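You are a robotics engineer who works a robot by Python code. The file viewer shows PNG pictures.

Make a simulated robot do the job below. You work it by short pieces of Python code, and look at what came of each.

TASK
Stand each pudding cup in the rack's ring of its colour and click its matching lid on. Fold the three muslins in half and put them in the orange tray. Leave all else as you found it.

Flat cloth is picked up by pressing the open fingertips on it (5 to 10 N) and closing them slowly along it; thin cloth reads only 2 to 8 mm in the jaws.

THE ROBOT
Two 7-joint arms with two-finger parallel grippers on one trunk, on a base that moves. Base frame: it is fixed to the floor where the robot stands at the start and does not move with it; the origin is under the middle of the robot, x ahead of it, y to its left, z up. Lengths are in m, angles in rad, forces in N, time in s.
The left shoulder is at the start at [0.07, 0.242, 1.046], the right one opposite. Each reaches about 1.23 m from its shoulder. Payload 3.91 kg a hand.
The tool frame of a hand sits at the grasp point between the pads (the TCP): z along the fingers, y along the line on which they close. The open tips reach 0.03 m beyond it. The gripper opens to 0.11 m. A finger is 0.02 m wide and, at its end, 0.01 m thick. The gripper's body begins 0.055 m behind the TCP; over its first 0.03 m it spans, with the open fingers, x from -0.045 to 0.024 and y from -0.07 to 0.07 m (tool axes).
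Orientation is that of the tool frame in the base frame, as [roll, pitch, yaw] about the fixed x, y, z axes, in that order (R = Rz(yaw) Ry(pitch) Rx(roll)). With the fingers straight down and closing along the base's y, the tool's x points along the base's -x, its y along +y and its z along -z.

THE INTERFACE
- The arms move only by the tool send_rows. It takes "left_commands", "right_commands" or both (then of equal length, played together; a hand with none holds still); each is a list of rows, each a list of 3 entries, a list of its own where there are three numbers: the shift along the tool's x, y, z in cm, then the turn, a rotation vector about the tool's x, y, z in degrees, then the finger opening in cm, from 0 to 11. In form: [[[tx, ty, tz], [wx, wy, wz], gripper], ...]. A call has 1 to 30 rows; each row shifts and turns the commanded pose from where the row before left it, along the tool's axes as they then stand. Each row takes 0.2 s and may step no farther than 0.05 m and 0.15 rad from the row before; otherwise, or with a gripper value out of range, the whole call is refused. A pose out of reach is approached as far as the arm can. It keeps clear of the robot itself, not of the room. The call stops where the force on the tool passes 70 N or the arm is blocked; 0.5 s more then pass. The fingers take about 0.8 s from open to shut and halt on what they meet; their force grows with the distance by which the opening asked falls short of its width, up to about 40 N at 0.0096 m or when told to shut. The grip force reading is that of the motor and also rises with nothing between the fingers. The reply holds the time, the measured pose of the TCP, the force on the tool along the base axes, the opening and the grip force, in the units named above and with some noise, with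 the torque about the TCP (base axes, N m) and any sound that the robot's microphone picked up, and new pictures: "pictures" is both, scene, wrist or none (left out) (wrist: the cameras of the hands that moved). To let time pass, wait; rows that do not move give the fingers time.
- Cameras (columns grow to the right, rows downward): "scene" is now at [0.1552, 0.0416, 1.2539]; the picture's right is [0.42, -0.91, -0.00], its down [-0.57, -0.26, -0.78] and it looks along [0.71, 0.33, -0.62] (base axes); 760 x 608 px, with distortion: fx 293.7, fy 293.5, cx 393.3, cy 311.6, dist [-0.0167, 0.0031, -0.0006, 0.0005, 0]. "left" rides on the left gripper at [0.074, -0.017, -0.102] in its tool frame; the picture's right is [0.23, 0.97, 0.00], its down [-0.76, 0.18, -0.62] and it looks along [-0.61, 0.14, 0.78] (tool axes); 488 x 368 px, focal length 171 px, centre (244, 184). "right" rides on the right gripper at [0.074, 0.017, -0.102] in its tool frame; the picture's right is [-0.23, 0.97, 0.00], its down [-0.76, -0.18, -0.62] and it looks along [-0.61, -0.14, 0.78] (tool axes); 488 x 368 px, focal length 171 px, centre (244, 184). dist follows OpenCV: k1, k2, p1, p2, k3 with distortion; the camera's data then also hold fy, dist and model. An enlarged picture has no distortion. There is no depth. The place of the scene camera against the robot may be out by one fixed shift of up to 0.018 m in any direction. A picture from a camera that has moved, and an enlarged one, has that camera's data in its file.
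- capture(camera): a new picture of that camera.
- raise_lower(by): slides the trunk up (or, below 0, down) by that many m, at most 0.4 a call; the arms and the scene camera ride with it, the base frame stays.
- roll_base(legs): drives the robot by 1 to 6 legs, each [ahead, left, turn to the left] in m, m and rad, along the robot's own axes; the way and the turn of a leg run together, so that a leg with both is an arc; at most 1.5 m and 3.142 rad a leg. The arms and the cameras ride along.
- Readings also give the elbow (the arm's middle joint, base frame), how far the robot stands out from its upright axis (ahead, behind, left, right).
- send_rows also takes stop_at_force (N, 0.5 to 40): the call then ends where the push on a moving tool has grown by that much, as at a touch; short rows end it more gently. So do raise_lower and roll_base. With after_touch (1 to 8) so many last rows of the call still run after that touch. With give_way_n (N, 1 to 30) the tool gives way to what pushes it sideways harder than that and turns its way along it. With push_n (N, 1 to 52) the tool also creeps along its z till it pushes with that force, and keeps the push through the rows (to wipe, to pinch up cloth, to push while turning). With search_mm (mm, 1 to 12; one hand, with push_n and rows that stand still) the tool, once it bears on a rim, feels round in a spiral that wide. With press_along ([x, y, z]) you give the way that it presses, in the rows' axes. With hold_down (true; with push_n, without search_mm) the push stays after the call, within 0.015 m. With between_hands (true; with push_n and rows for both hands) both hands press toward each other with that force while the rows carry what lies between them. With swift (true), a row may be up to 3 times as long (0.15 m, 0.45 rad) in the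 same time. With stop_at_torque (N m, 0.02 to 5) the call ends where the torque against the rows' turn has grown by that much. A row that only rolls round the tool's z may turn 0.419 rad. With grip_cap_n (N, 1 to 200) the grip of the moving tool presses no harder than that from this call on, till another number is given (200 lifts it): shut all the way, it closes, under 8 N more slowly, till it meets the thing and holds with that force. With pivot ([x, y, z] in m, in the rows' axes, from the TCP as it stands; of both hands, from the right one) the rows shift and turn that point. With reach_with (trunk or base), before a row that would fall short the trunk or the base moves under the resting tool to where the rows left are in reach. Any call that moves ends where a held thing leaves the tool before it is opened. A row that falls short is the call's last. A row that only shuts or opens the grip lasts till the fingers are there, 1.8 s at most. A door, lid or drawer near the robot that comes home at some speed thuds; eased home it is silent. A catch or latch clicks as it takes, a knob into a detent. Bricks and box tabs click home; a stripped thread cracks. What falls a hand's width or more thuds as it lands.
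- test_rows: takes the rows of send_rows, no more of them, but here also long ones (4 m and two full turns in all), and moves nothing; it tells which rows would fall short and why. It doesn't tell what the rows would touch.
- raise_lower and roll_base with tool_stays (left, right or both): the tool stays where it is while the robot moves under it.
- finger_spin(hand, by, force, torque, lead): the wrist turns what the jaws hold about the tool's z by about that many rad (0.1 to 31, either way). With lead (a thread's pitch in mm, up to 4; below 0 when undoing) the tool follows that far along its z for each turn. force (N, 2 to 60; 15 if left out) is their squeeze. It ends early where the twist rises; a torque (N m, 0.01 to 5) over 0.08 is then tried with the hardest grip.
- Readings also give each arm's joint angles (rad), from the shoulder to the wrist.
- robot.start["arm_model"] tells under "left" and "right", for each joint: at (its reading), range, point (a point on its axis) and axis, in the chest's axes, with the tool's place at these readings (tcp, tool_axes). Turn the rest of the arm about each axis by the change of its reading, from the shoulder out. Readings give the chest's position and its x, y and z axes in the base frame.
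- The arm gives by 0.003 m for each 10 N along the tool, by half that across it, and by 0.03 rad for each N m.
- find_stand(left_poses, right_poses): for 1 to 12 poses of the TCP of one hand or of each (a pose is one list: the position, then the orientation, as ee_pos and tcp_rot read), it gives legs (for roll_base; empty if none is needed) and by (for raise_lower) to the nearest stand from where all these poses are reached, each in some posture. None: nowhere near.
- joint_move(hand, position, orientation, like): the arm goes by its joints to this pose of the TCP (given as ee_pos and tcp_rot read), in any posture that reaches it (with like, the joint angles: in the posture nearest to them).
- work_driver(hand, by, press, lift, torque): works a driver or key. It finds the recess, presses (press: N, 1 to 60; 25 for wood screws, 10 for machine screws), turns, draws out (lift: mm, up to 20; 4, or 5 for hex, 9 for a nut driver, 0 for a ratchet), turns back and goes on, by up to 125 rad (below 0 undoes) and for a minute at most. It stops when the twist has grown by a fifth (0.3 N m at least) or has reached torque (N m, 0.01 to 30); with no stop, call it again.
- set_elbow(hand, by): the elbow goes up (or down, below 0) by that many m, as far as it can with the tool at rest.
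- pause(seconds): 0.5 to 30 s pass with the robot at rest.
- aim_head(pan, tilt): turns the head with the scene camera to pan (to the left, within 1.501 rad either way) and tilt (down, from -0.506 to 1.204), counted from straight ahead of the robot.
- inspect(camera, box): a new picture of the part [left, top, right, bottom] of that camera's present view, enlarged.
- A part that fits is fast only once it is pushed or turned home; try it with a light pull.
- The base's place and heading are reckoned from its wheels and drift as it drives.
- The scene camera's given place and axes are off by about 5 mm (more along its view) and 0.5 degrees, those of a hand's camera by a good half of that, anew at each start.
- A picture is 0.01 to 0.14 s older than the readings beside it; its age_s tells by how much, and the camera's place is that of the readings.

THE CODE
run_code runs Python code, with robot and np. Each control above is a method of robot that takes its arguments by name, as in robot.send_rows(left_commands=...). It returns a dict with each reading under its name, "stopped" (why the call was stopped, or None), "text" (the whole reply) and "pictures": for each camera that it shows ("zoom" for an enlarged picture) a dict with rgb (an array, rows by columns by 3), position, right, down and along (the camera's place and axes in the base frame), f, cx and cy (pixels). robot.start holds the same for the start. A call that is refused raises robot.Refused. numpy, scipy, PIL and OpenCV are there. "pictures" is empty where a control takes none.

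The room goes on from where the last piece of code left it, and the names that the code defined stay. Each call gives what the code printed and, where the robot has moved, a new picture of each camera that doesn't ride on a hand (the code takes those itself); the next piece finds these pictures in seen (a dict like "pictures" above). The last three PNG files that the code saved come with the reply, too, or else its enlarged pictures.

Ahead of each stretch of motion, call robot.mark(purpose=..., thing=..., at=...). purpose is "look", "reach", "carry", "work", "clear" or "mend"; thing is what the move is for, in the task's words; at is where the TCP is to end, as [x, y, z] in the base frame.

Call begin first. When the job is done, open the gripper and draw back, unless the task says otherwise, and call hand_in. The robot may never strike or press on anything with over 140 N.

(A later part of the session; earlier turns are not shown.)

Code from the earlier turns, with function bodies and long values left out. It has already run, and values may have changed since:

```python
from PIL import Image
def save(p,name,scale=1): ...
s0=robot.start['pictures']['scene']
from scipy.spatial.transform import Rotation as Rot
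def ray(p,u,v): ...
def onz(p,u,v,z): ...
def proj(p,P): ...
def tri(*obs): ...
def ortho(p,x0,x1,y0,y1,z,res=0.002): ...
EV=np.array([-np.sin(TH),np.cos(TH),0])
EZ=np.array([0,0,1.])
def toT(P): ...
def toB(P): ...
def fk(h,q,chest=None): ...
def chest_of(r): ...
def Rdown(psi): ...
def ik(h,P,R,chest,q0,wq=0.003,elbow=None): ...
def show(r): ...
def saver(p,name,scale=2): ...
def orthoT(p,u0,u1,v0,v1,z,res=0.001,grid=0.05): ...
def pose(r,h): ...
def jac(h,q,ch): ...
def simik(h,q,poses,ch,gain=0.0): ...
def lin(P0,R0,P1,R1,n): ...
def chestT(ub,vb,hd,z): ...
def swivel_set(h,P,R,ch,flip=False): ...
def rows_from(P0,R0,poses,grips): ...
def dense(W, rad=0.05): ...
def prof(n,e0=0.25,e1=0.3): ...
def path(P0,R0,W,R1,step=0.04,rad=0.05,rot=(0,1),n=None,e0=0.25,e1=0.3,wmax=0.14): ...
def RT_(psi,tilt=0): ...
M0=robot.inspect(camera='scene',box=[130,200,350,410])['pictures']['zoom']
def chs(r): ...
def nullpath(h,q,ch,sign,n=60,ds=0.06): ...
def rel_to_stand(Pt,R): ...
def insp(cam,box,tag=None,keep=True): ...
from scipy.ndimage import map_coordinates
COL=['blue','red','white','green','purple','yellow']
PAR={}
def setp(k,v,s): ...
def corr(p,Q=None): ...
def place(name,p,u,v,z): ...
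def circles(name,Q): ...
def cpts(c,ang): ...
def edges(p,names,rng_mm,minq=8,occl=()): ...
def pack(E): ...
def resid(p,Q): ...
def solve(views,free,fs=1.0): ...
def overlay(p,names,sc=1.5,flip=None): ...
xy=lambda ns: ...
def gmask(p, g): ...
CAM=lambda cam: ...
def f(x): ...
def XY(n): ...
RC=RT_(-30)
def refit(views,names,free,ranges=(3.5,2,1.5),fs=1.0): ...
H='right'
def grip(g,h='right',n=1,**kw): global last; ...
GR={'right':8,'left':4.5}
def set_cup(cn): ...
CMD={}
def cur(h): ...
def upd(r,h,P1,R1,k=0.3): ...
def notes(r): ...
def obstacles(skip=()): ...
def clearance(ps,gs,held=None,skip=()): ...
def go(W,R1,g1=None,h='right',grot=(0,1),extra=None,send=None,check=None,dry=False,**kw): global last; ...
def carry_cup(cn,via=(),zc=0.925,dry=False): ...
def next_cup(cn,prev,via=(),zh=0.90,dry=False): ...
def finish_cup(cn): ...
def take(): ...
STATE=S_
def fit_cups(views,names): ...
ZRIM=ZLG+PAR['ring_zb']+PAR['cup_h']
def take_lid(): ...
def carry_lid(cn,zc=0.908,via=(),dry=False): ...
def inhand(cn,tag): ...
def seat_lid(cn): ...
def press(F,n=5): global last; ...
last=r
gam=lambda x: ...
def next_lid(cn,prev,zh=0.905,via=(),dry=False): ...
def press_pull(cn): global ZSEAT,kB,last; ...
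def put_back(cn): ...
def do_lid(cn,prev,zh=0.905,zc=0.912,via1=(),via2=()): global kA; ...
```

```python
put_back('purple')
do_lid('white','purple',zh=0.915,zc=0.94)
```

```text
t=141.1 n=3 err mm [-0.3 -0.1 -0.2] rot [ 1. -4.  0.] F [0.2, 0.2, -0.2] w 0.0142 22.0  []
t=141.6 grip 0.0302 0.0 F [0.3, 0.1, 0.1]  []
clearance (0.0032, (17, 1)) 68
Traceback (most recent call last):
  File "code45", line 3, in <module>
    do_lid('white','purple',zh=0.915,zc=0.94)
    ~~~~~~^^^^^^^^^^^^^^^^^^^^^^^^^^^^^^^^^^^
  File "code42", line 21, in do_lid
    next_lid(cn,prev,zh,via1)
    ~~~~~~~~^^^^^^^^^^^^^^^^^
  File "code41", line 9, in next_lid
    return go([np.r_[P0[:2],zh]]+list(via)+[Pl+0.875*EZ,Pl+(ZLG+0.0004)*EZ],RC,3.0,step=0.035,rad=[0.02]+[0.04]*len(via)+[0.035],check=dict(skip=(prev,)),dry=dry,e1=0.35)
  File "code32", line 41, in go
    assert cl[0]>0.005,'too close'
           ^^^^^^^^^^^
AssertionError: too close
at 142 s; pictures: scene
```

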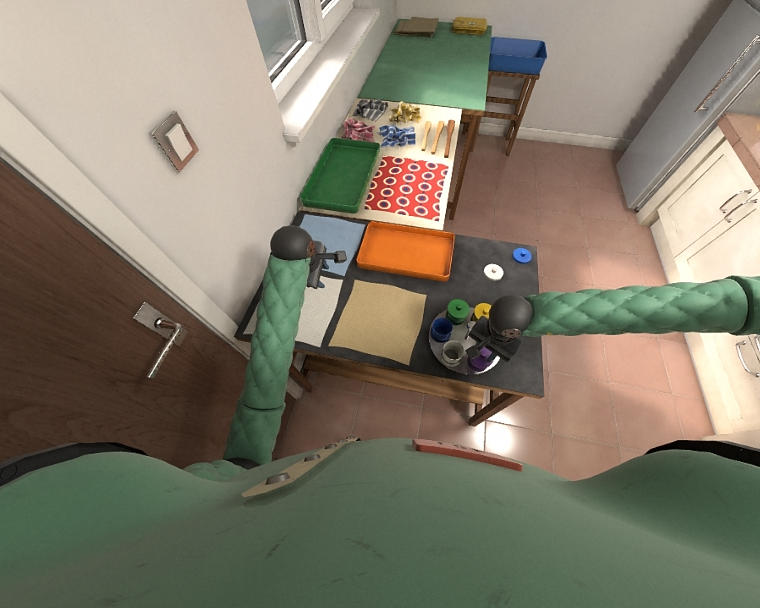

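```python
do_lid('white','purple',zh=0.928,zc=0.942)
```

```text
clearance (0.0101, (19, 1)) 68
t=145.4 n=17 err mm [-0.1  0.8 -0.6] rot [-1.  5.  0.] F [-1.2, 0.6, 2.1] w 0.0302 0.2  []
cupin.blue [-0.4  0.1]; cupin.white [-0.1  0.7]; 
t=146.7 grip 0.0146 23.7 F [0.1, 0.4, 2.5]  []
clearance (0.0062, (75, 5)) 76
t=150.9 n=19 err mm [ 0.5 -0.4 -1.2] rot [-3.  5.  0.] F [0.1, 0.1, -0.1] w 0.0146 23.6  []
lid rel. TCP mm [-0.6 -0. ] 40.9 lid-cup mm [-0.  -0.4] res 0.23
t=152.9 n=9 err mm [ 0.1 -0.2  5.2] rot [2. 2. 0.] F [0.0, -0.1, 1.7] w 0.0146 23.4 stopped in row 8 (right hand): the force on the tool changed by as much as was asked; the commanded pose now lies on the row's line, as far along as the tool got ["stopped in row 8 (right hand): the force on the tool changed by as much as was asked; the commanded pose now lies on the row's line, as far along as the tool got"]
depth under rim mm 5.8 torque [-0.03, 0.03, -0.01]
lid depth 5.3
t=154.2 press 20: depth 7.3 F [-0.6, -0.9, 20.5] T [-0.07, 0.1, 0.0]  ['heard: snap']
pulled by 13.0 [0.1, 0.1, -0.1] []
at 155 s; pictures: scene, b.png
```

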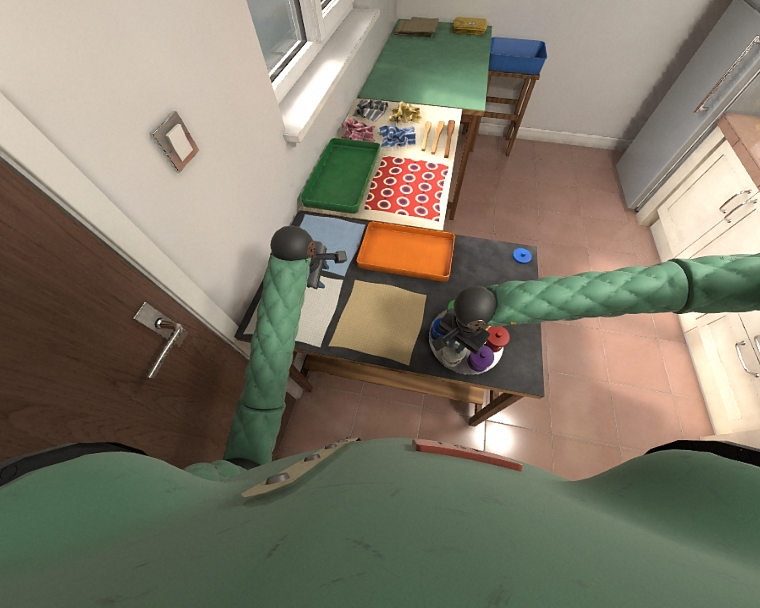

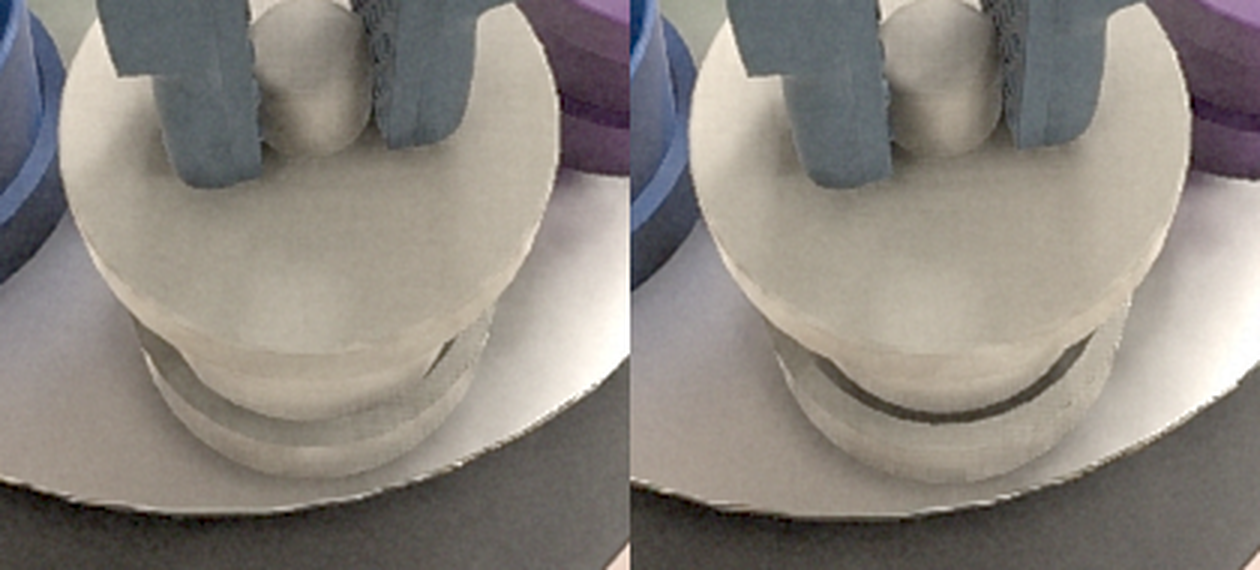

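```python
put_back('white')
do_lid('blue','white',zh=0.933,zc=0.922)
```

```text
t=156.2 n=3 err mm [-0.3  0.9 -0.2] rot [-6. -3.  0.] F [0.2, 0.1, 0.0] w 0.0146 23.6  []
t=156.8 grip 0.0295 0.1 F [0.2, 0.1, 0.3]  []
clearance (0.0131, (27, 1)) 92
t=161.9 n=23 err mm [0.8 0.7 0.7] rot [ 0. -3.  2.] F [0.3, 0.1, 0.3] w 0.0295 0.1  []
cupin.blue [-0.4  0.1]; 
t=163.4 grip 0.0146 21.0 F [-0.3, -0.3, 1.0]  []
clearance (0.0062, (83, 2)) 84
t=167.9 n=21 err mm [-0.3  0.2 -0.9] rot [2. 4. 2.] F [-0.1, 0.1, 0.1] w 0.0146 21.3  []
lid rel. TCP mm [-1.5  0.5] 41.3 lid-cup mm [-1.8  0.7] res 0.31
t=169.9 n=9 err mm [ 0.2 -0.1  5.8] rot [ 1. -2.  2.] F [-0.1, 0.1, 1.7] w 0.0146 21.2 stopped in row 8 (right hand): the force on the tool changed by as much as was asked; the commanded pose now lies on the row's line, as far along as the tool got ["stopped in row 8 (right hand): the force on the tool changed by as much as was asked; the commanded pose now lies on the row's line, as far along as the tool got"]
depth under rim mm 5.2 torque [-0.02, 0.03, 0.0]
lid depth 5.0
t=171.2 press 20: depth 6.6 F [-1.1, -1.0, 20.3] T [-0.08, 0.09, -0.01]  ['heard: snap']
pulled by 13.0 [0.2, 0.1, -0.2] []
at 172 s; pictures: scene, b.png
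```

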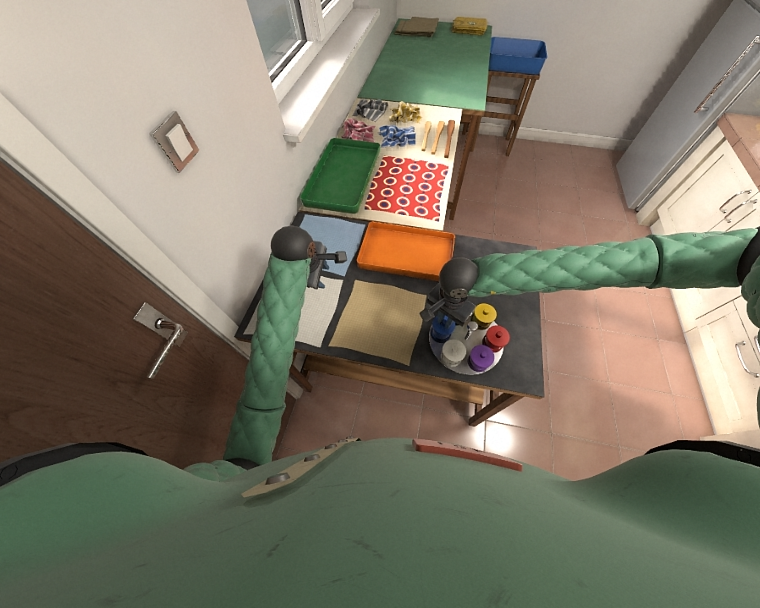

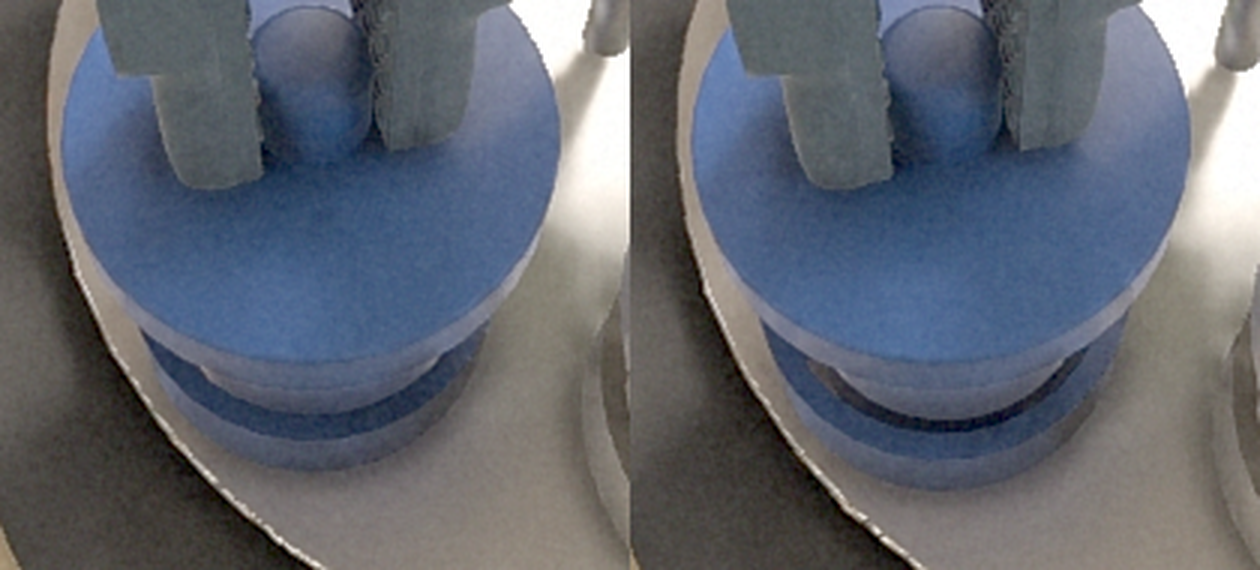

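```python
put_back('blue')
ZT=0.781
m1=insp('scene',[230,195,470,387],30,keep=False)
Image.fromarray(orthoT(corr(m1),-0.05,0.62,0.25,1.0,ZT,res=0.0008)).save('o1.png')
Lc=dict(robot.capture(camera='left')['pictures']['left']);Lc['cam']='left'
saver(Lc,'l.png')
Image.fromarray(orthoT(Lc,-0.05,0.62,0.25,1.0,ZT,res=0.0008)).save('o2.png')
show(last)
```

```text
t=173.3 n=3 err mm [ 0.5 -0.8 -0.5] rot [ 0. -3.  2.] F [0.0, 0.1, -0.2] w 0.0146 21.0  []
t=174.0 grip 0.0295 0.0 F [0.0, 0.0, 0.3]  []
clock 174.0
stopped None
left_ee_pos [0.5951, 0.5045, 0.9498]
left_tcp_rot [-2.798, 0.004, -1.18]
left_ft_force [-0.8, -0.2, -0.1]
left_grip_width 0.045
left_joint angles [0.031, 0.143, -0.159, 2.098, 0.152, -1.749, 1.607]
left_elbow [0.1079, 0.317, 0.913]
right_ee_pos [0.697, 0.1573, 0.8765]
right_tcp_rot [3.14, 0.002, 3.032]
right_ft_force [0.0, 0.0, 0.3]
right_grip_width 0.0295
right_joint angles [1.091, 0.794, -1.834, 2.08, -2.201, 1.244, -1.0]
right_elbow [0.869, -0.277, 1.252]
robot x, y, heading [0.1792, -0.0106, 0.591]
chest position [0.1898, -0.0079, 1.4465]
trunk travel left (down, up) [-0.892, 0.048]
at 174 s; pictures: scene, o1.png, l.png, o2.png
```

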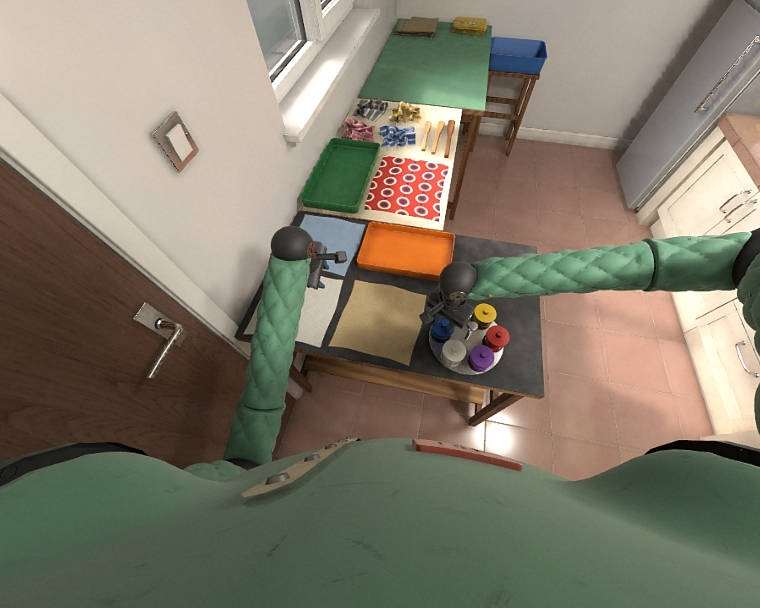

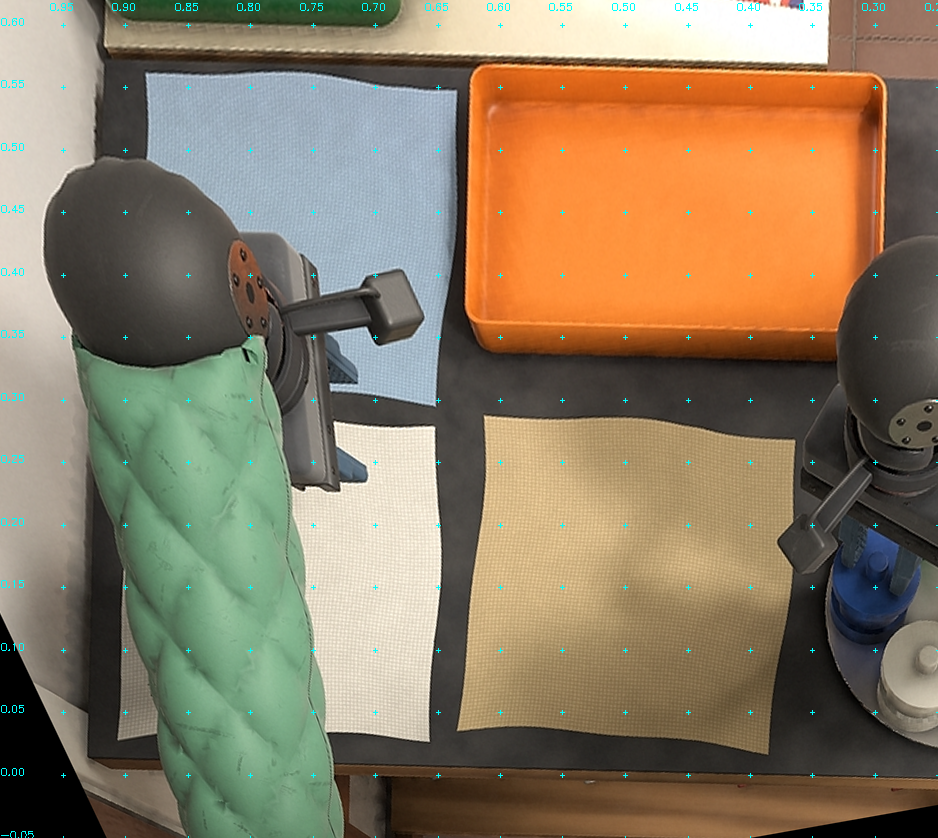

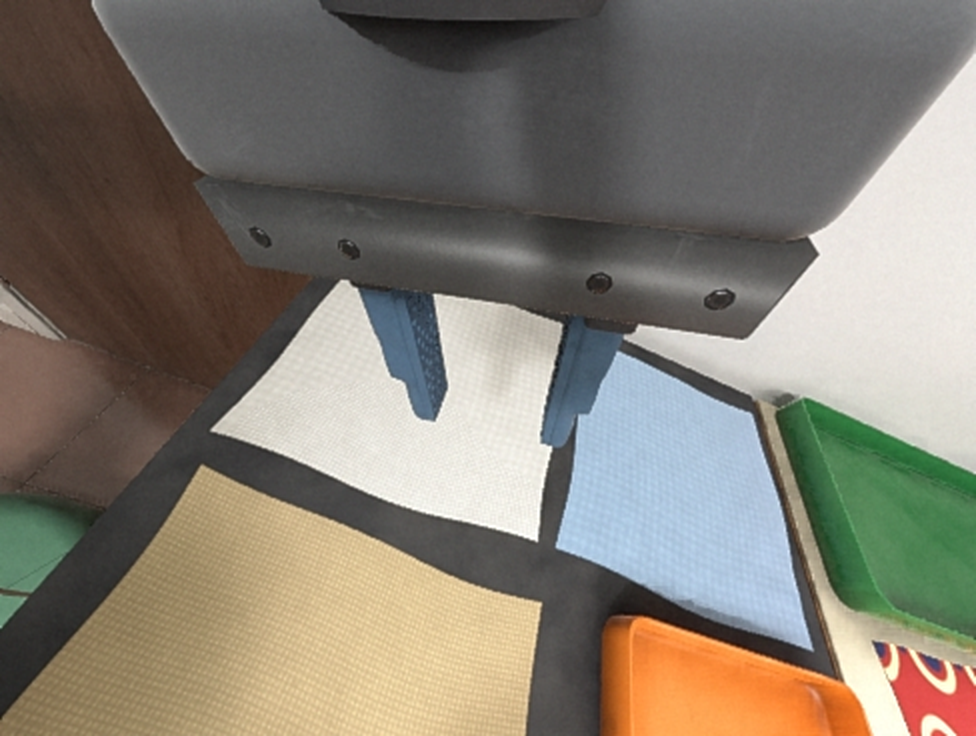

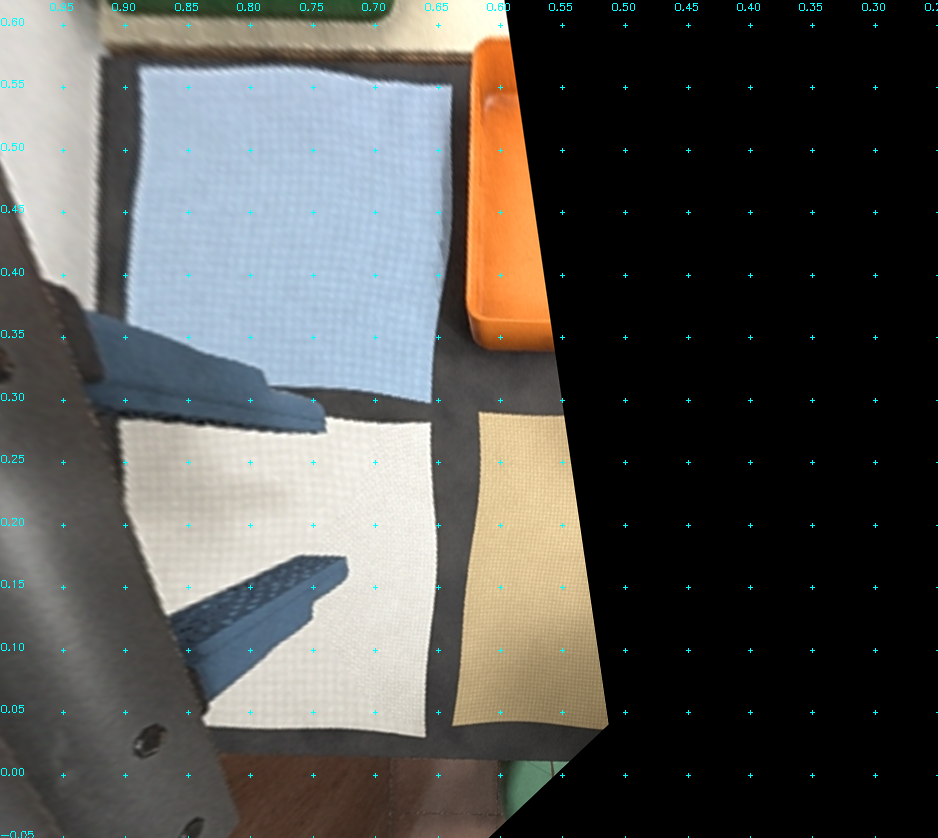

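```python
def oT(x,y):return np.array([0.62-y*0.0008,1.0-x*0.0008,0])
MUS={'yellow':[oT(458,729),oT(769,754),oT(795,440),oT(485,416)],
     'white':[oT(118,739),oT(429,742),oT(436,427),None],'blue':[None,oT(436,406),oT(457,91),oT(146,73)]}
# hidden corners from the earlier free view M0, registered by the seen corners
M0['cam']='scene';px={'yellow':[(413,437),(645,363),(596,190),(388,248)],'white':[(133,554),(393,454),(355,266),(125,343)],'blue':[(123,322),(353,256),(333,105),(129,159)]}
A_,B_=[],[]
for k in px:
    for i in range(4):
        if MUS[k][i] is not None:A_.append(toT(onz(corr(M0),*px[k][i],ZT))[:2]);B_.append(MUS[k][i][:2])
A_,B_=np.array(A_),np.array(B_);U,_,Vt=np.linalg.svd((A_-A_.mean(0)).T@(B_-B_.mean(0)));Rg=(U@Vt).T
reg=lambda x:np.r_[Rg@(x[:2]-A_.mean(0))+B_.mean(0),x[2]]
print('rot',np.degrees(np.arctan2(Rg[1,0],Rg[0,0])),'res',np.abs(np.array([reg(np.r_[x,0])[:2] for x in A_])-B_).max())
for k in px:
    MUS[k]=np.array([reg(toT(onz(corr(M0),*px[k][i],ZT))) for i in range(4)]);print(k,MUS[k][:,:2].round(4).tolist())
sw=insp('scene',[130,90,230,190],31,keep=False);save(sw,'a.png')
s0['cam']='scene'
Sn=dict(seen['scene']);Sn['cam']='scene'
def rayT(p,u,v,old):
    o,d=ray(corr(p),u,v);o,e=toT(o),toT(o+d)
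    if old:o,e=reg(o),reg(e)
    return o,e-o
for (u0,v0),(u1,v1) in [((57,47),(149,133)),((105,51),(176,110)),((124,101),(199,149))]:
    A=np.zeros((3,3));bb=np.zeros(3)
    for o,d_ in(rayT(s0,u0,v0,True),rayT(Sn,u1,v1,False)):M=np.eye(3)-np.outer(d_,d_);A+=M;bb+=M@o
    print('switch corner',np.linalg.solve(A,bb))
Image.fromarray(orthoT(corr(m1),0.28,0.6,0.25,0.7,0.812,res=0.0005)).save('o1.png')
```

```text
rot -1.0086114821677286 res 0.0012944949905935865
yellow [[0.0363, 0.6336], [0.0167, 0.3858], [0.2681, 0.3631], [0.2882, 0.6121]]
white [[0.0285, 0.9053], [0.0262, 0.6561], [0.2786, 0.6519], [0.2817, 0.9006]]
blue [[0.3113, 0.9013], [0.2939, 0.6516], [0.5479, 0.6347], [0.5619, 0.8827]]
switch corner [0.213  0.9419 1.2865]
switch corner [0.2975 0.9329 1.2869]
switch corner [0.2838 0.9251 1.2132]
at 174 s; pictures: a.png, o1.png
```

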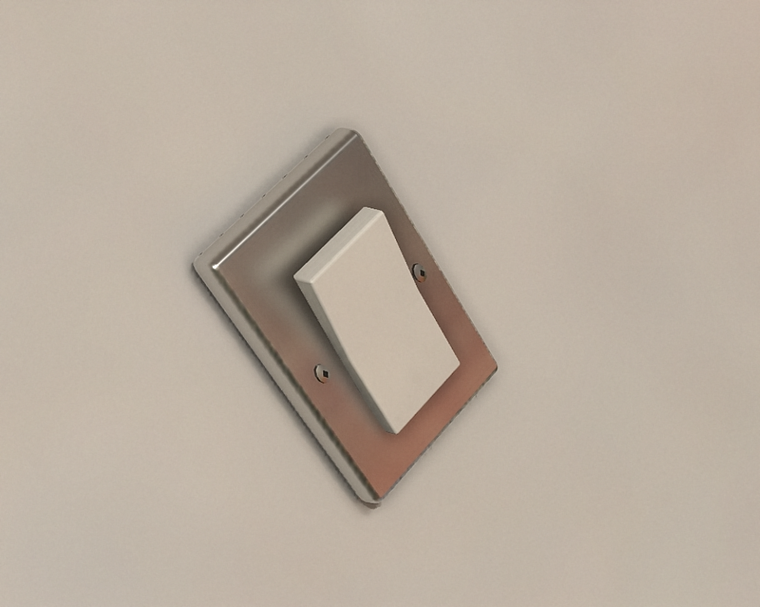

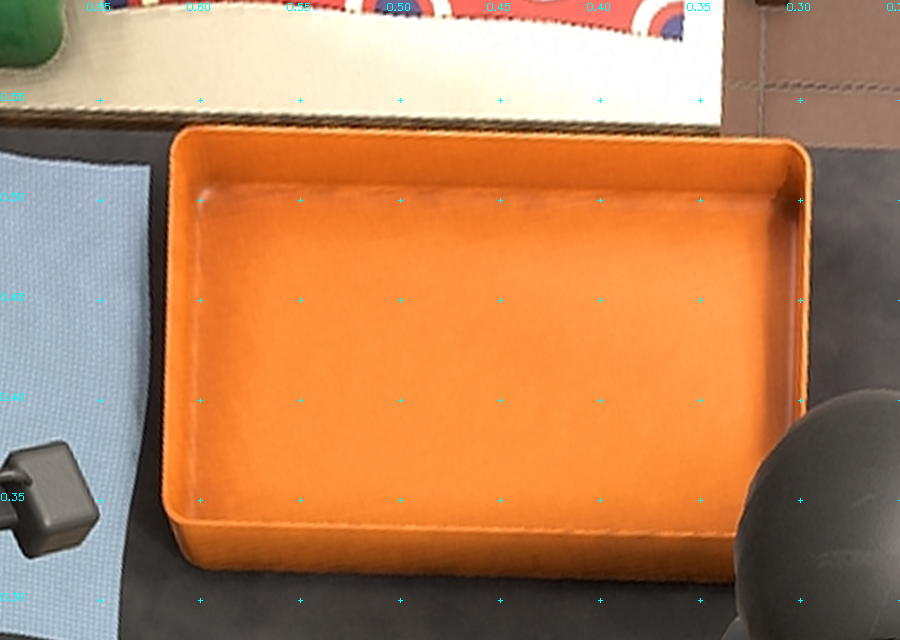

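```python
ch=chs(last);qR=np.array(last['right_joint angles']);qL=np.array(last['left_joint angles'])
SEP=0.085
def hands(C,gam,tilt,sep=SEP):
    # C in table axes; gam: turn of the fold line (deg); tilt: fingers forward (deg)
    Rz=Rot.from_euler('z',np.radians(gam)).as_matrix();R=Rz@RT_(90,tilt);d=Rz@EV*sep
    return {'left':(toB(C)+d,R),'right':(toB(C)-d,R)}
def mus_frame(k):
    M=MUS[k];ML,MR=(M[0]+M[3])/2,(M[1]+M[2])/2;d=ML-MR
    return (ML+MR)/2,np.degrees(np.arctan2(-d[0],d[1]))
for k in MUS:print(k,mus_frame(k))
P0,R0=cur('right')
q1=simik('right',qR,path(P0,R0,[P0+0.09*EZ],R0),ch)[-1][0]
for vend in(0.415,0.35):
    P=toB([0.146,vend,0.95]);R=hands([0,0,0],4.5,0)['right'][1]
    qf=q1.copy();qf[4]+=np.pi;qf[5]*=-1;qf[6]=0
    q2,e=ik('right',P,R,ch,qf);print(q1,q2,e)
    for s in np.linspace(0,1,7):
        t,Rt,pts,_=fk('right',q1+(q2-q1)*s,ch);print('  tip',toT(t+0.03*Rt[:,2]),'cam',toT(t+Rt@[0.09,0.017,-0.1]),'elbow',toT(pts[3]))
def seq_for(k):
    C,g=mus_frame(k)
    return [(np.r_[C[:2],0.87],g,0),(np.r_[C[:2],0.812],g,0),(np.r_[C[:2]+[0.02,-0.02],0.96],g,20),([0.50,0.457,0.965],-1.3,20),([0.49,0.457,0.90],-1.3,22),([0.38,0.457,0.82],-1.3,25),([0.36,0.457,0.90],-1.3,20)]
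Q={'left':qL,'right':q2};prev={'left':cur('left'),'right':(P,R)}
for k in('yellow','white','blue'):
    print(k)
    for C,g,t in seq_for(k):
        hh=hands(C,g,t);line=''
        for h in('left','right'):
            o=simik(h,Q[h],lin(*prev[h],*hh[h],10),ch);Q[h]=o[-1][0];prev[h]=hh[h]
            E=np.array([toT(x[1][3]) for x in o])
            line+=f" {h[0]} q {Q[h].round(2)} el {E[-1].round(2)} e {max(x[2] for x in o):.3f}"
        print(line)
```

```text
yellow (array([0.1523, 0.4986, 0.781 ]), np.float64(-4.569372489126562))
white (array([0.1538, 0.7785, 0.781 ]), np.float64(-0.6198107033481841))
blue (array([0.4288, 0.7676, 0.781 ]), np.float64(-3.614379511263346))
[ 1.1802  0.8346 -1.7868  2.1921 -2.0906  1.3329 -0.9903] [ 1.1678  0.6101 -1.7617  2.0439  1.0766 -1.3643  0.047 ] 8.098555487765196e-06
  tip [0.1307 0.3048 0.9364] cam [0.0611 0.3645 1.0664] elbow [ 0.1258 -0.177   1.2921]
  tip [0.0429 0.418  0.9773] cam [0.0689 0.431  1.1337] elbow [ 0.1355 -0.1601  1.2863]
  tip [0.0436 0.5172 1.0594] cam [0.1396 0.4661 1.1754] elbow [ 0.1446 -0.1429  1.2806]
  tip [0.1248 0.5725 1.0981] cam [0.2215 0.4585 1.1523] elbow [ 0.153  -0.1252  1.2751]
  tip [0.2097 0.5662 1.0535] cam [0.2505 0.4158 1.0849] elbow [ 0.1608 -0.1072  1.2697]
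  tip [0.2203 0.5046 0.9661] cam [0.208  0.3619 1.0353] elbow [ 0.1679 -0.0889  1.2646]
  tip [0.146 0.415 0.92 ] cam [0.1361 0.3239 1.05  ] elbow [ 0.1744 -0.0703  1.2597]
[ 1.1802  0.8346 -1.7868  2.1921 -2.0906  1.3329 -0.9903] [ 1.1711  0.7361 -1.7803  2.1086  1.0602 -1.3326 -0.0046] 3.6875097823982715e-06
  tip [0.1307 0.3048 0.9364] cam [0.0611 0.3645 1.0664] elbow [ 0.1258 -0.177   1.2921]
  tip [0.0423 0.4067 0.9771] cam [0.0677 0.4207 1.1334] elbow [ 0.13   -0.1697  1.2893]
  tip [0.043  0.4959 1.0578] cam [0.1375 0.4456 1.1755] elbow [ 0.1341 -0.1623  1.2865]
  tip [0.1248 0.5404 1.096 ] cam [0.2197 0.4267 1.154 ] elbow [ 0.1381 -0.1548  1.2837]
  tip [0.2106 0.5217 1.0524] cam [0.2501 0.3718 1.088 ] elbow [ 0.142  -0.1473  1.281 ]
  tip [0.2218 0.448  0.9662] cam [0.2088 0.3066 1.0378] elbow [ 0.1457 -0.1396  1.2782]
  tip [0.146 0.35  0.92 ] cam [0.1361 0.2589 1.05  ] elbow [ 0.1493 -0.1319  1.2755]
yellow
 l q [ 0.06  0.07 -0.29  1.91  0.1  -1.95  1.64] el [-0.31  0.65  0.91] e 0.000 r q [ 1.07  0.59 -1.78  1.94  0.98 -1.3   0.17] el [ 0.16 -0.06  1.21] e 0.000
 l q [ 0.04  0.08 -0.3   1.82  0.09 -1.83  1.63] el [-0.33  0.65  0.91] e 0.000 r q [ 1.01  0.56 -1.81  1.85  0.94 -1.23  0.15] el [ 0.15 -0.05  1.19] e 0.000
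 l q [ 0.04  0.07 -0.31  2.1   0.06 -1.77  1.66] el [-0.32  0.64  0.91] e 0.000 r q [ 1.16  0.63 -1.81  2.13  0.69 -1.47  0.34] el [ 0.17 -0.08  1.26] e 0.000
 l q [ 0.59 -0.09 -0.28  1.3   0.05 -1.55  1.68] el [-0.04  0.61  1.02] e 0.000 r q [ 1.28  0.56 -1.72  1.46  1.   -1.13 -0.28] el [ 0.2  -0.04  1.31] e 0.000
 l q [ 0.53 -0.09 -0.29  1.26  0.04 -1.41  1.68] el [-0.07  0.61  1.  ] e 0.000 r q [ 1.22  0.53 -1.75  1.42  0.9  -1.06 -0.22] el [ 0.2  -0.03  1.27] e 0.000
 l q [ 0.28 -0.03 -0.31  1.47  0.01 -1.32  1.69] el [-0.19  0.61  0.94] e 0.000 r q [ 1.1   0.56 -1.81  1.58  0.64 -1.08  0.03] el [ 0.17 -0.05  1.23] e 0.000
 l q [ 0.3  -0.04 -0.31  1.62  0.02 -1.57  1.69] el [-0.18  0.61  0.94] e 0.000 r q [ 1.19  0.62 -1.78  1.72  0.8  -1.18 -0.02] el [ 0.18 -0.07  1.27] e 0.000
white
 l q [ 0.09  0.32  0.02  1.8   0.33 -1.88  1.43] el [-0.33  0.79  0.94] e 0.000 r q [ 1.06  0.08 -1.71  1.49  1.07 -1.37  0.11] el [0.17 0.21 1.18] e 0.000
 l q [ 0.07  0.31  0.01  1.71  0.31 -1.77  1.42] el [-0.33  0.78  0.94] e 0.000 r q [ 1.01  0.06 -1.74  1.39  1.03 -1.3   0.08] el [0.15 0.22 1.15] e 0.000
 l q [ 0.06  0.28  0.09  2.    0.37 -1.72  1.44] el [-0.34  0.77  0.93] e 0.000 r q [ 1.19  0.11 -1.77  1.7   0.83 -1.5   0.32] el [0.2  0.19 1.24] e 0.000
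 l q [ 0.59 -0.09 -0.28  1.3   0.05 -1.55  1.68] el [-0.04  0.61  1.02] e 0.000 r q [ 1.29  0.56 -1.73  1.46  1.   -1.13 -0.27] el [ 0.2  -0.04  1.31] e 0.000
 l q [ 0.53 -0.08 -0.29  1.26  0.04 -1.41  1.68] el [-0.07  0.61  1.  ] e 0.000 r q [ 1.23  0.53 -1.76  1.42  0.91 -1.06 -0.22] el [ 0.2  -0.03  1.28] e 0.000
 l q [ 0.28 -0.03 -0.32  1.47  0.01 -1.32  1.7 ] el [-0.19  0.61  0.94] e 0.000 r q [ 1.11  0.56 -1.82  1.58  0.64 -1.07  0.04] el [ 0.17 -0.05  1.23] e 0.000
 l q [ 0.3  -0.03 -0.31  1.62  0.02 -1.57  1.69] el [-0.18  0.61  0.94] e 0.000 r q [ 1.19  0.62 -1.79  1.72  0.8  -1.17 -0.01] el [ 0.18 -0.07  1.27] e 0.000
blue
 l q [ 0.63  0.2  -0.15  1.07  0.25 -1.68  1.36] el [-0.06  0.77  1.04] e 0.000 r q [ 1.15 -0.05 -1.64  0.82  1.29 -1.25 -0.41] el [0.18 0.28 1.23] e 0.000
 l q [ 0.63  0.19 -0.15  0.95  0.24 -1.57  1.34] el [-0.06  0.76  1.04] e 0.000 r q [ 1.09 -0.11 -1.65  0.66  1.28 -1.19 -0.48] el [0.15 0.31 1.2 ] e 0.000
 l q [ 0.55  0.19 -0.08  1.35  0.29 -1.55  1.38] el [-0.09  0.76  1.02] e 0.000 r q [ 1.28  0.08 -1.74  1.15  1.02 -1.23 -0.09] el [0.22 0.22 1.29] e 0.000
 l q [ 0.59 -0.09 -0.28  1.3   0.05 -1.55  1.68] el [-0.04  0.61  1.02] e 0.000 r q [ 1.32  0.55 -1.77  1.46  1.02 -1.11 -0.26] el [ 0.21 -0.04  1.32] e 0.000
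 l q [ 0.53 -0.08 -0.29  1.26  0.04 -1.41  1.68] el [-0.07  0.61  1.  ] e 0.000 r q [ 1.25  0.53 -1.8   1.42  0.92 -1.04 -0.2 ] el [ 0.2  -0.03  1.29] e 0.000
 l q [ 0.28 -0.03 -0.32  1.47  0.01 -1.32  1.7 ] el [-0.19  0.61  0.94] e 0.000 r q [ 1.14  0.56 -1.86  1.58  0.65 -1.06  0.06] el [ 0.18 -0.04  1.24] e 0.000
 l q [ 0.3  -0.03 -0.31  1.62  0.02 -1.57  1.69] el [-0.18  0.61  0.94] e 0.000 r q [ 1.22  0.61 -1.83  1.72  0.82 -1.16  0.  ] el [ 0.18 -0.07  1.28] e 0.000
at 174 s; pictures: none, as the robot has not moved
```

```python
hz=insp('scene',[120,285,220,390],31,keep=False);save(hz,'a.png')
HA,HB=onz(corr(Sn),178,327,1.043),onz(corr(Sn),151,377,1.043);print('handle',toT(HA),toT(HB))
def gap_handle(pts):
    hs=np.linspace(HA,HB,12);best=9
    for A,B,ra,rb in((pts[3],pts[5],0.065,0.04),(pts[1],pts[3],0.075,0.062)):
        for s in np.linspace(0,1,25):best=min(best,np.linalg.norm(hs-(A+(B-A)*s),axis=1).min()-(ra+(rb-ra)*s)-0.01)
    return best
C,g=mus_frame('white');Cw=np.r_[C[0],C[1]-0.004,0.83];hh=hands(Cw,g,0)
P0,R0=cur('left')
ps=path(P0,R0,[hh['left'][0]+0.04*EZ-0.03*EV,hh['left'][0]],hh['left'][1],rad=0.06,rot=(0.2,1))
for name,q0 in [('now',qL)]+[(f'tuck{j}',nullpath('left',qL,ch,-1,j)[-1][0]) for j in(2,4,6)]:
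    o=simik('left',q0,ps,ch);print(name,fk('left',q0,ch)[2][3][2].round(4),toT(fk('left',q0,ch)[2][3]),'gap',np.round([gap_handle(x[1]) for x in o],3),'q6',np.round([x[0][5] for x in o],2),'elbow',toT(o[-1][1][3]))
```

```text
handle [-0.0753  0.8841  1.043 ] [-0.1858  0.8795  1.043 ]
now 0.9128 [-0.3378  0.6874  0.9128] gap [0.135 0.117 0.092 0.067 0.043 0.027 0.023 0.022] q6 [-1.73 -1.7  -1.73 -1.76 -1.79 -1.8  -1.8  -1.8 ] elbow [-0.3339  0.7879  0.9382]
tuck2 0.9089 [-0.3362  0.6529  0.9089] gap [0.155 0.134 0.106 0.08  0.056 0.04  0.034 0.034] q6 [-1.74 -1.71 -1.74 -1.78 -1.81 -1.82 -1.82 -1.82] elbow [-0.3275  0.7597  0.9297]
tuck4 0.9073 [-0.3332  0.6184  0.9073] gap [0.17  0.147 0.119 0.092 0.068 0.052 0.046 0.045] q6 [-1.75 -1.72 -1.76 -1.79 -1.82 -1.84 -1.84 -1.84] elbow [-0.3195  0.7318  0.9231]
tuck6 0.9081 [-0.3287  0.584   0.9081] gap [0.182 0.158 0.13  0.104 0.08  0.064 0.057 0.056] q6 [-1.75 -1.73 -1.76 -1.8  -1.83 -1.85 -1.85 -1.85] elbow [-0.3103  0.7043  0.9184]
at 174 s; pictures: a.png
```

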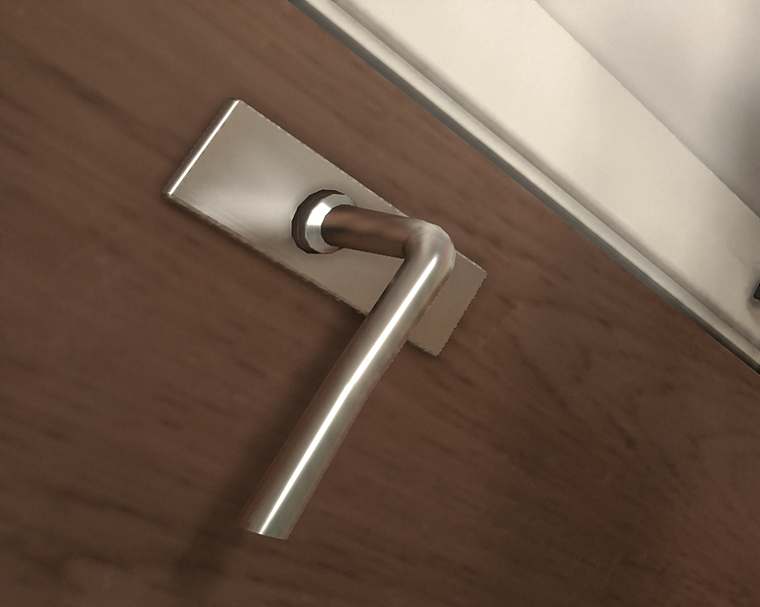

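```python
robot.mark(purpose='reach',thing='the white muslin',at=list(hh['left'][0]))
r=robot.set_elbow(hand='left',by=-0.012);last=r;print(r['left_elbow'],toT(r['left_elbow']),r['left_joint angles'],notes(r),r['clock'])
qL=np.array(r['left_joint angles'])
o=simik('left',qL,ps,chs(r));print('gap',np.round([gap_handle(x[1]) for x in o],3),'q6',np.round([x[0][5] for x in o],2),toT(o[-1][1][3]))
```

```text
[0.1079, 0.317, 0.913] [-0.3452  0.6865  0.913 ] [0.031, 0.143, -0.159, 2.098, 0.152, -1.749, 1.607] [] 174.5
gap [0.135 0.117 0.092 0.067 0.043 0.027 0.023 0.022] q6 [-1.73 -1.7  -1.73 -1.76 -1.79 -1.8  -1.8  -1.8 ] [-0.3339  0.7879  0.9382]
at 175 s; pictures: scene
```

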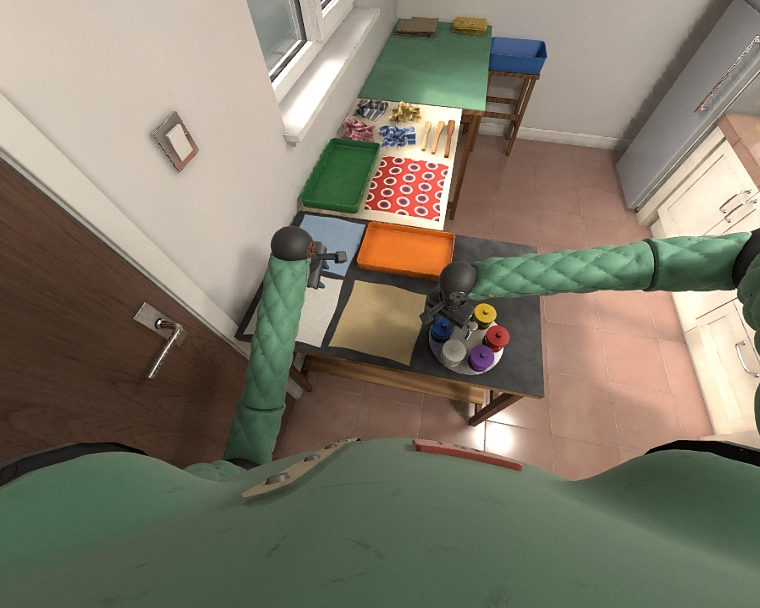

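```python
HS=('left','right')
def send2(PS,GS,send=None,extra=0):
    global last
    cmd={}
    for h in PS:
        rows=rows_from(*cur(h),PS[h],GS[h]);rows+=[[[0,0,0],[0,0,0],rows[-1][2]]]*extra;cmd[h+'_commands']=rows
    r=robot.send_rows(**cmd,**(send or {}));last=r
    print(f"t={r['clock']} n={len(rows)}",r['stopped'] or '',[x for x in notes(r) if x!=r['stopped']])
    for h in PS:
        GR[h]=float(GS[h][-1]);P,R=pose(r,h);upd(r,h,*PS[h][-1])
        print('  ',h,toT(P),'err',((P-PS[h][-1][0])*1000).round(1),'F',r[h+'_ft_force'],'w',r[h+'_grip_width'],r[h+'_gripper_force'],'elbow',toT(r[h+'_elbow']).round(3),'q6',r[h+'_joint angles'][5])
    return r
OPEN=4.5
n=8
PL=toB([0.157,0.825,0.86]);RL=hands(Cw,g,6)['left'][1]
psl=path(*cur('left'),[PL],RL,n=n);P0,R0=cur('right')
psr=path(P0,R0,[P0+0.05*EZ,P0+0.085*EZ+0.03*EV],R0,n=n,rad=0.04)
o=simik('left',qL,psl,chs(last));print('gap',np.round([gap_handle(x[1]) for x in o],3))
robot.mark(purpose='reach',thing='the white muslin',at=list(hh['left'][0]))
r=send2({'left':psl,'right':psr},{'left':[OPEN]*n,'right':[3.0]*3+[OPEN]*(n-3)})
r=robot.set_elbow(hand='left',by=-(r['left_elbow'][2]-0.906));last=r;print(r['left_elbow'],toT(r['left_elbow']),r['left_joint angles'],notes(r),r['clock'])
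sc=insp('scene',[420,285,550,389],32,keep=False);save(sc,'a.png',1.4)
```

```text
gap [0.136 0.123 0.105 0.086 0.067 0.049 0.038 0.034]
t=176.6 n=8  []
   left [0.1573 0.8258 0.86  ] err [-0.1  0.8  0. ] F [-0.6, 0.2, 0.2] w 0.045 0.0 elbow [-0.351  0.765  0.929] q6 -1.78
   right [0.1302 0.3353 0.9613] err [-0.6  0.2 -0.1] F [0.2, 0.2, 0.1] w 0.0445 0.1 elbow [ 0.136 -0.15   1.283] q6 1.349
[0.142, 0.3, 0.911] [-0.3207  0.6573  0.911 ] [0.066, 0.058, 0.19, 1.859, 0.093, -1.827, 1.218] [] 177.8
at 178 s; pictures: scene, a.png
```

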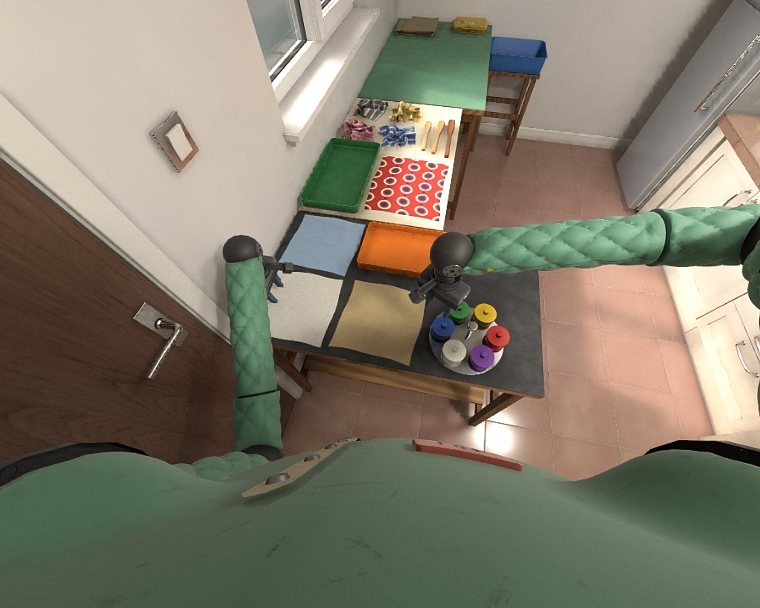

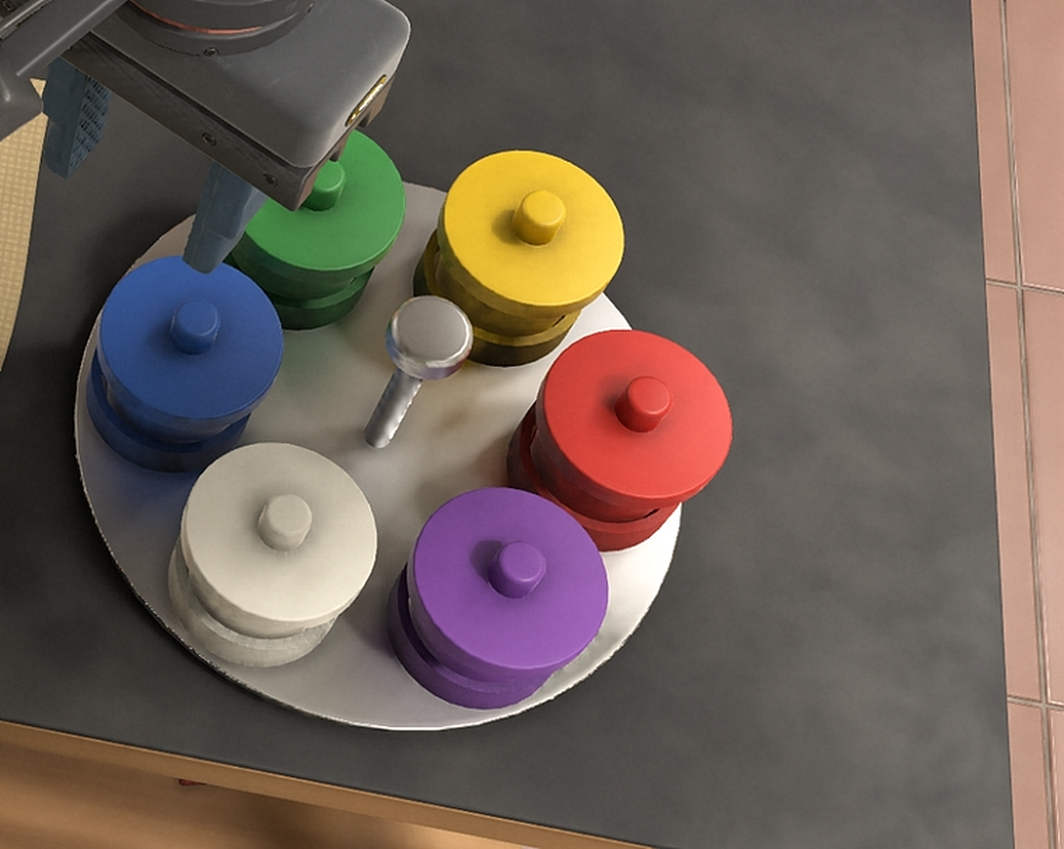

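```python
CMD.pop('left',None)
ch=chs(last);qR=np.array(last['right_joint angles']);PLc,RLc=pose(last,'left')
LP=np.array([PLc+RLc@x for x in ([0.097,-0.017,-0.1],[0.08,-0.017,-0.125],[0,0,-0.24],[0.05,0,-0.19],[0.024,0.07,-0.06],[0.024,-0.07,-0.06])])
P=toB([0.153,0.57,0.92]);R=hh['right'][1]
qf=qR.copy();qf[4]+=np.pi;qf[5]*=-1;qf[6]=0
q2,e=ik('right',P,R,ch,qf);print(q2,e)
for s in np.linspace(0,1,9):
    t,Rt,pts,_=fk('right',qR+(q2-qR)*s,ch);tip=t+0.03*Rt[:,2];print('  tip',toT(tip),'gap to left hand',np.linalg.norm(LP-tip,axis=1).min().round(3))
robot.mark(purpose='reach',thing='the white muslin',at=list(hh['right'][0]))
try:
    r=robot.joint_move(hand='right',position=[float(x) for x in P],orientation=[float(x) for x in Rot.from_matrix(R).as_euler('xyz')],like=[float(x) for x in q2]);last=r;CMD.pop('right',None)
    print(r['clock'],r['stopped'],toT(r['right_ee_pos']),r['right_joint angles'],toT(r['right_elbow']),notes(r))
except robot.Refused as e:print('refused',e)
```

```text
[ 1.121   0.3169 -1.7217  1.7858  1.0852 -1.3951  0.1636] 1.8436871222826362e-05
  tip [0.1311 0.3349 0.9373] gap to left hand 0.395
  tip [0.0602 0.4316 0.9548] gap to left hand 0.314
  tip [0.0332 0.5268 1.0093] gap to left hand 0.244
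  tip [0.0624 0.6077 1.0636] gap to left hand 0.184
  tip [0.1309 0.6618 1.0826] gap to left hand 0.119
  tip [0.2017 0.6811 1.0521] gap to left hand 0.101
  tip [0.2368 0.6656 0.9862] gap to left hand 0.1
  tip [0.2173 0.6238 0.9197] gap to left hand 0.125
  tip [0.153 0.57  0.89 ] gap to left hand 0.174
183.9 None [0.1528 0.5703 0.9199] [1.103, 0.323, -1.695, 1.799, 1.061, -1.421, 0.157] [0.1845 0.0776 1.207 ] []
at 184 s; pictures: scene
```

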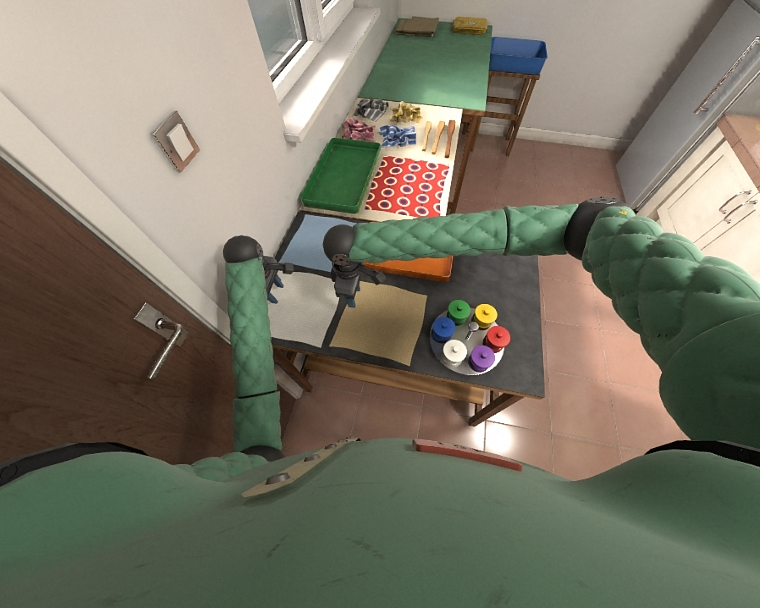

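```python
def unreg(x):return np.r_[Rg.T@(np.array(x[:2])-B_.mean(0))+A_.mean(0),ZT]
def midu(k,v):
    C,_=mus_frame(k);us=np.arange(C[0]-0.142,C[0]+0.142,0.0005)
    uv=proj(corr(M0),toB(np.array([unreg([u,v]) for u in us])))
    gr=map_coordinates(M0['rgb'].astype(float).mean(2),[uv[:,1]-.5,uv[:,0]-.5],order=1)>125
    i=len(us)//2;a_=i;b_=i
    while a_>0 and gr[a_-1]:a_-=1
    while b_<len(us)-1 and gr[b_+1]:b_+=1
    return us[a_],us[b_]
GRASP={}
for k in MUS:
    C,g=mus_frame(k);vc=C[1]-(0.004 if k=='white' else 0)
    m=[]
    for s_ in(1,-1):
        e_=np.array([midu(k,vc+s_*SEP+dv) for dv in(-0.02,0,0.02)]).mean(0);m.append(e_.mean());print(k,s_,e_,e_[1]-e_[0])
    GRASP[k]=(np.array([np.mean(m),vc,0]),np.degrees(np.arctan2(-(m[0]-m[1]),2*SEP)));print(GRASP[k])
ZPIN=0.8165
C,g=GRASP['white'];hh=hands(C+ZPIN*EZ,g,0);n=9
PS={h:path(*cur(h),[hh[h][0]+(0.022 if h=='left' else 0.04)*EZ,hh[h][0]],hh[h][1],n=n,rad=0.03,rot=(0,0.9)) for h in HS}
print(robot.test_rows(**{h+'_commands':rows_from(*cur(h),PS[h],[OPEN]*n) for h in HS})['text'])
o=simik('left',last['left_joint angles'],PS['left'],chs(last));print('gap',np.round([gap_handle(x[1]) for x in o],3),np.round([x[0][5] for x in o],2))
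```

```text
yellow 1 [0.0392 0.2857] 0.24650000000000022
yellow -1 [0.0228 0.2727] 0.24983333333333355
(array([0.1551, 0.4986, 0.    ]), np.float64(-4.930955301972985))
white 1 [0.0348 0.2814] 0.2466666666666669
white -1 [0.0313 0.2791] 0.2478333333333336
(array([0.1566, 0.7745, 0.    ]), np.float64(-0.9829193891732546))
blue 1 [0.3148 0.5603] 0.24550000000000016
blue -1 [0.3014 0.5506] 0.24916666666666692
(array([0.4318, 0.7676, 0.    ]), np.float64(-3.8699949605060326))
every row is in reach
gap [0.074 0.072 0.069 0.066 0.066 0.065 0.067 0.068 0.069] [-1.82 -1.83 -1.83 -1.84 -1.84 -1.84 -1.84 -1.83 -1.83]
at 184 s; pictures: scene
```

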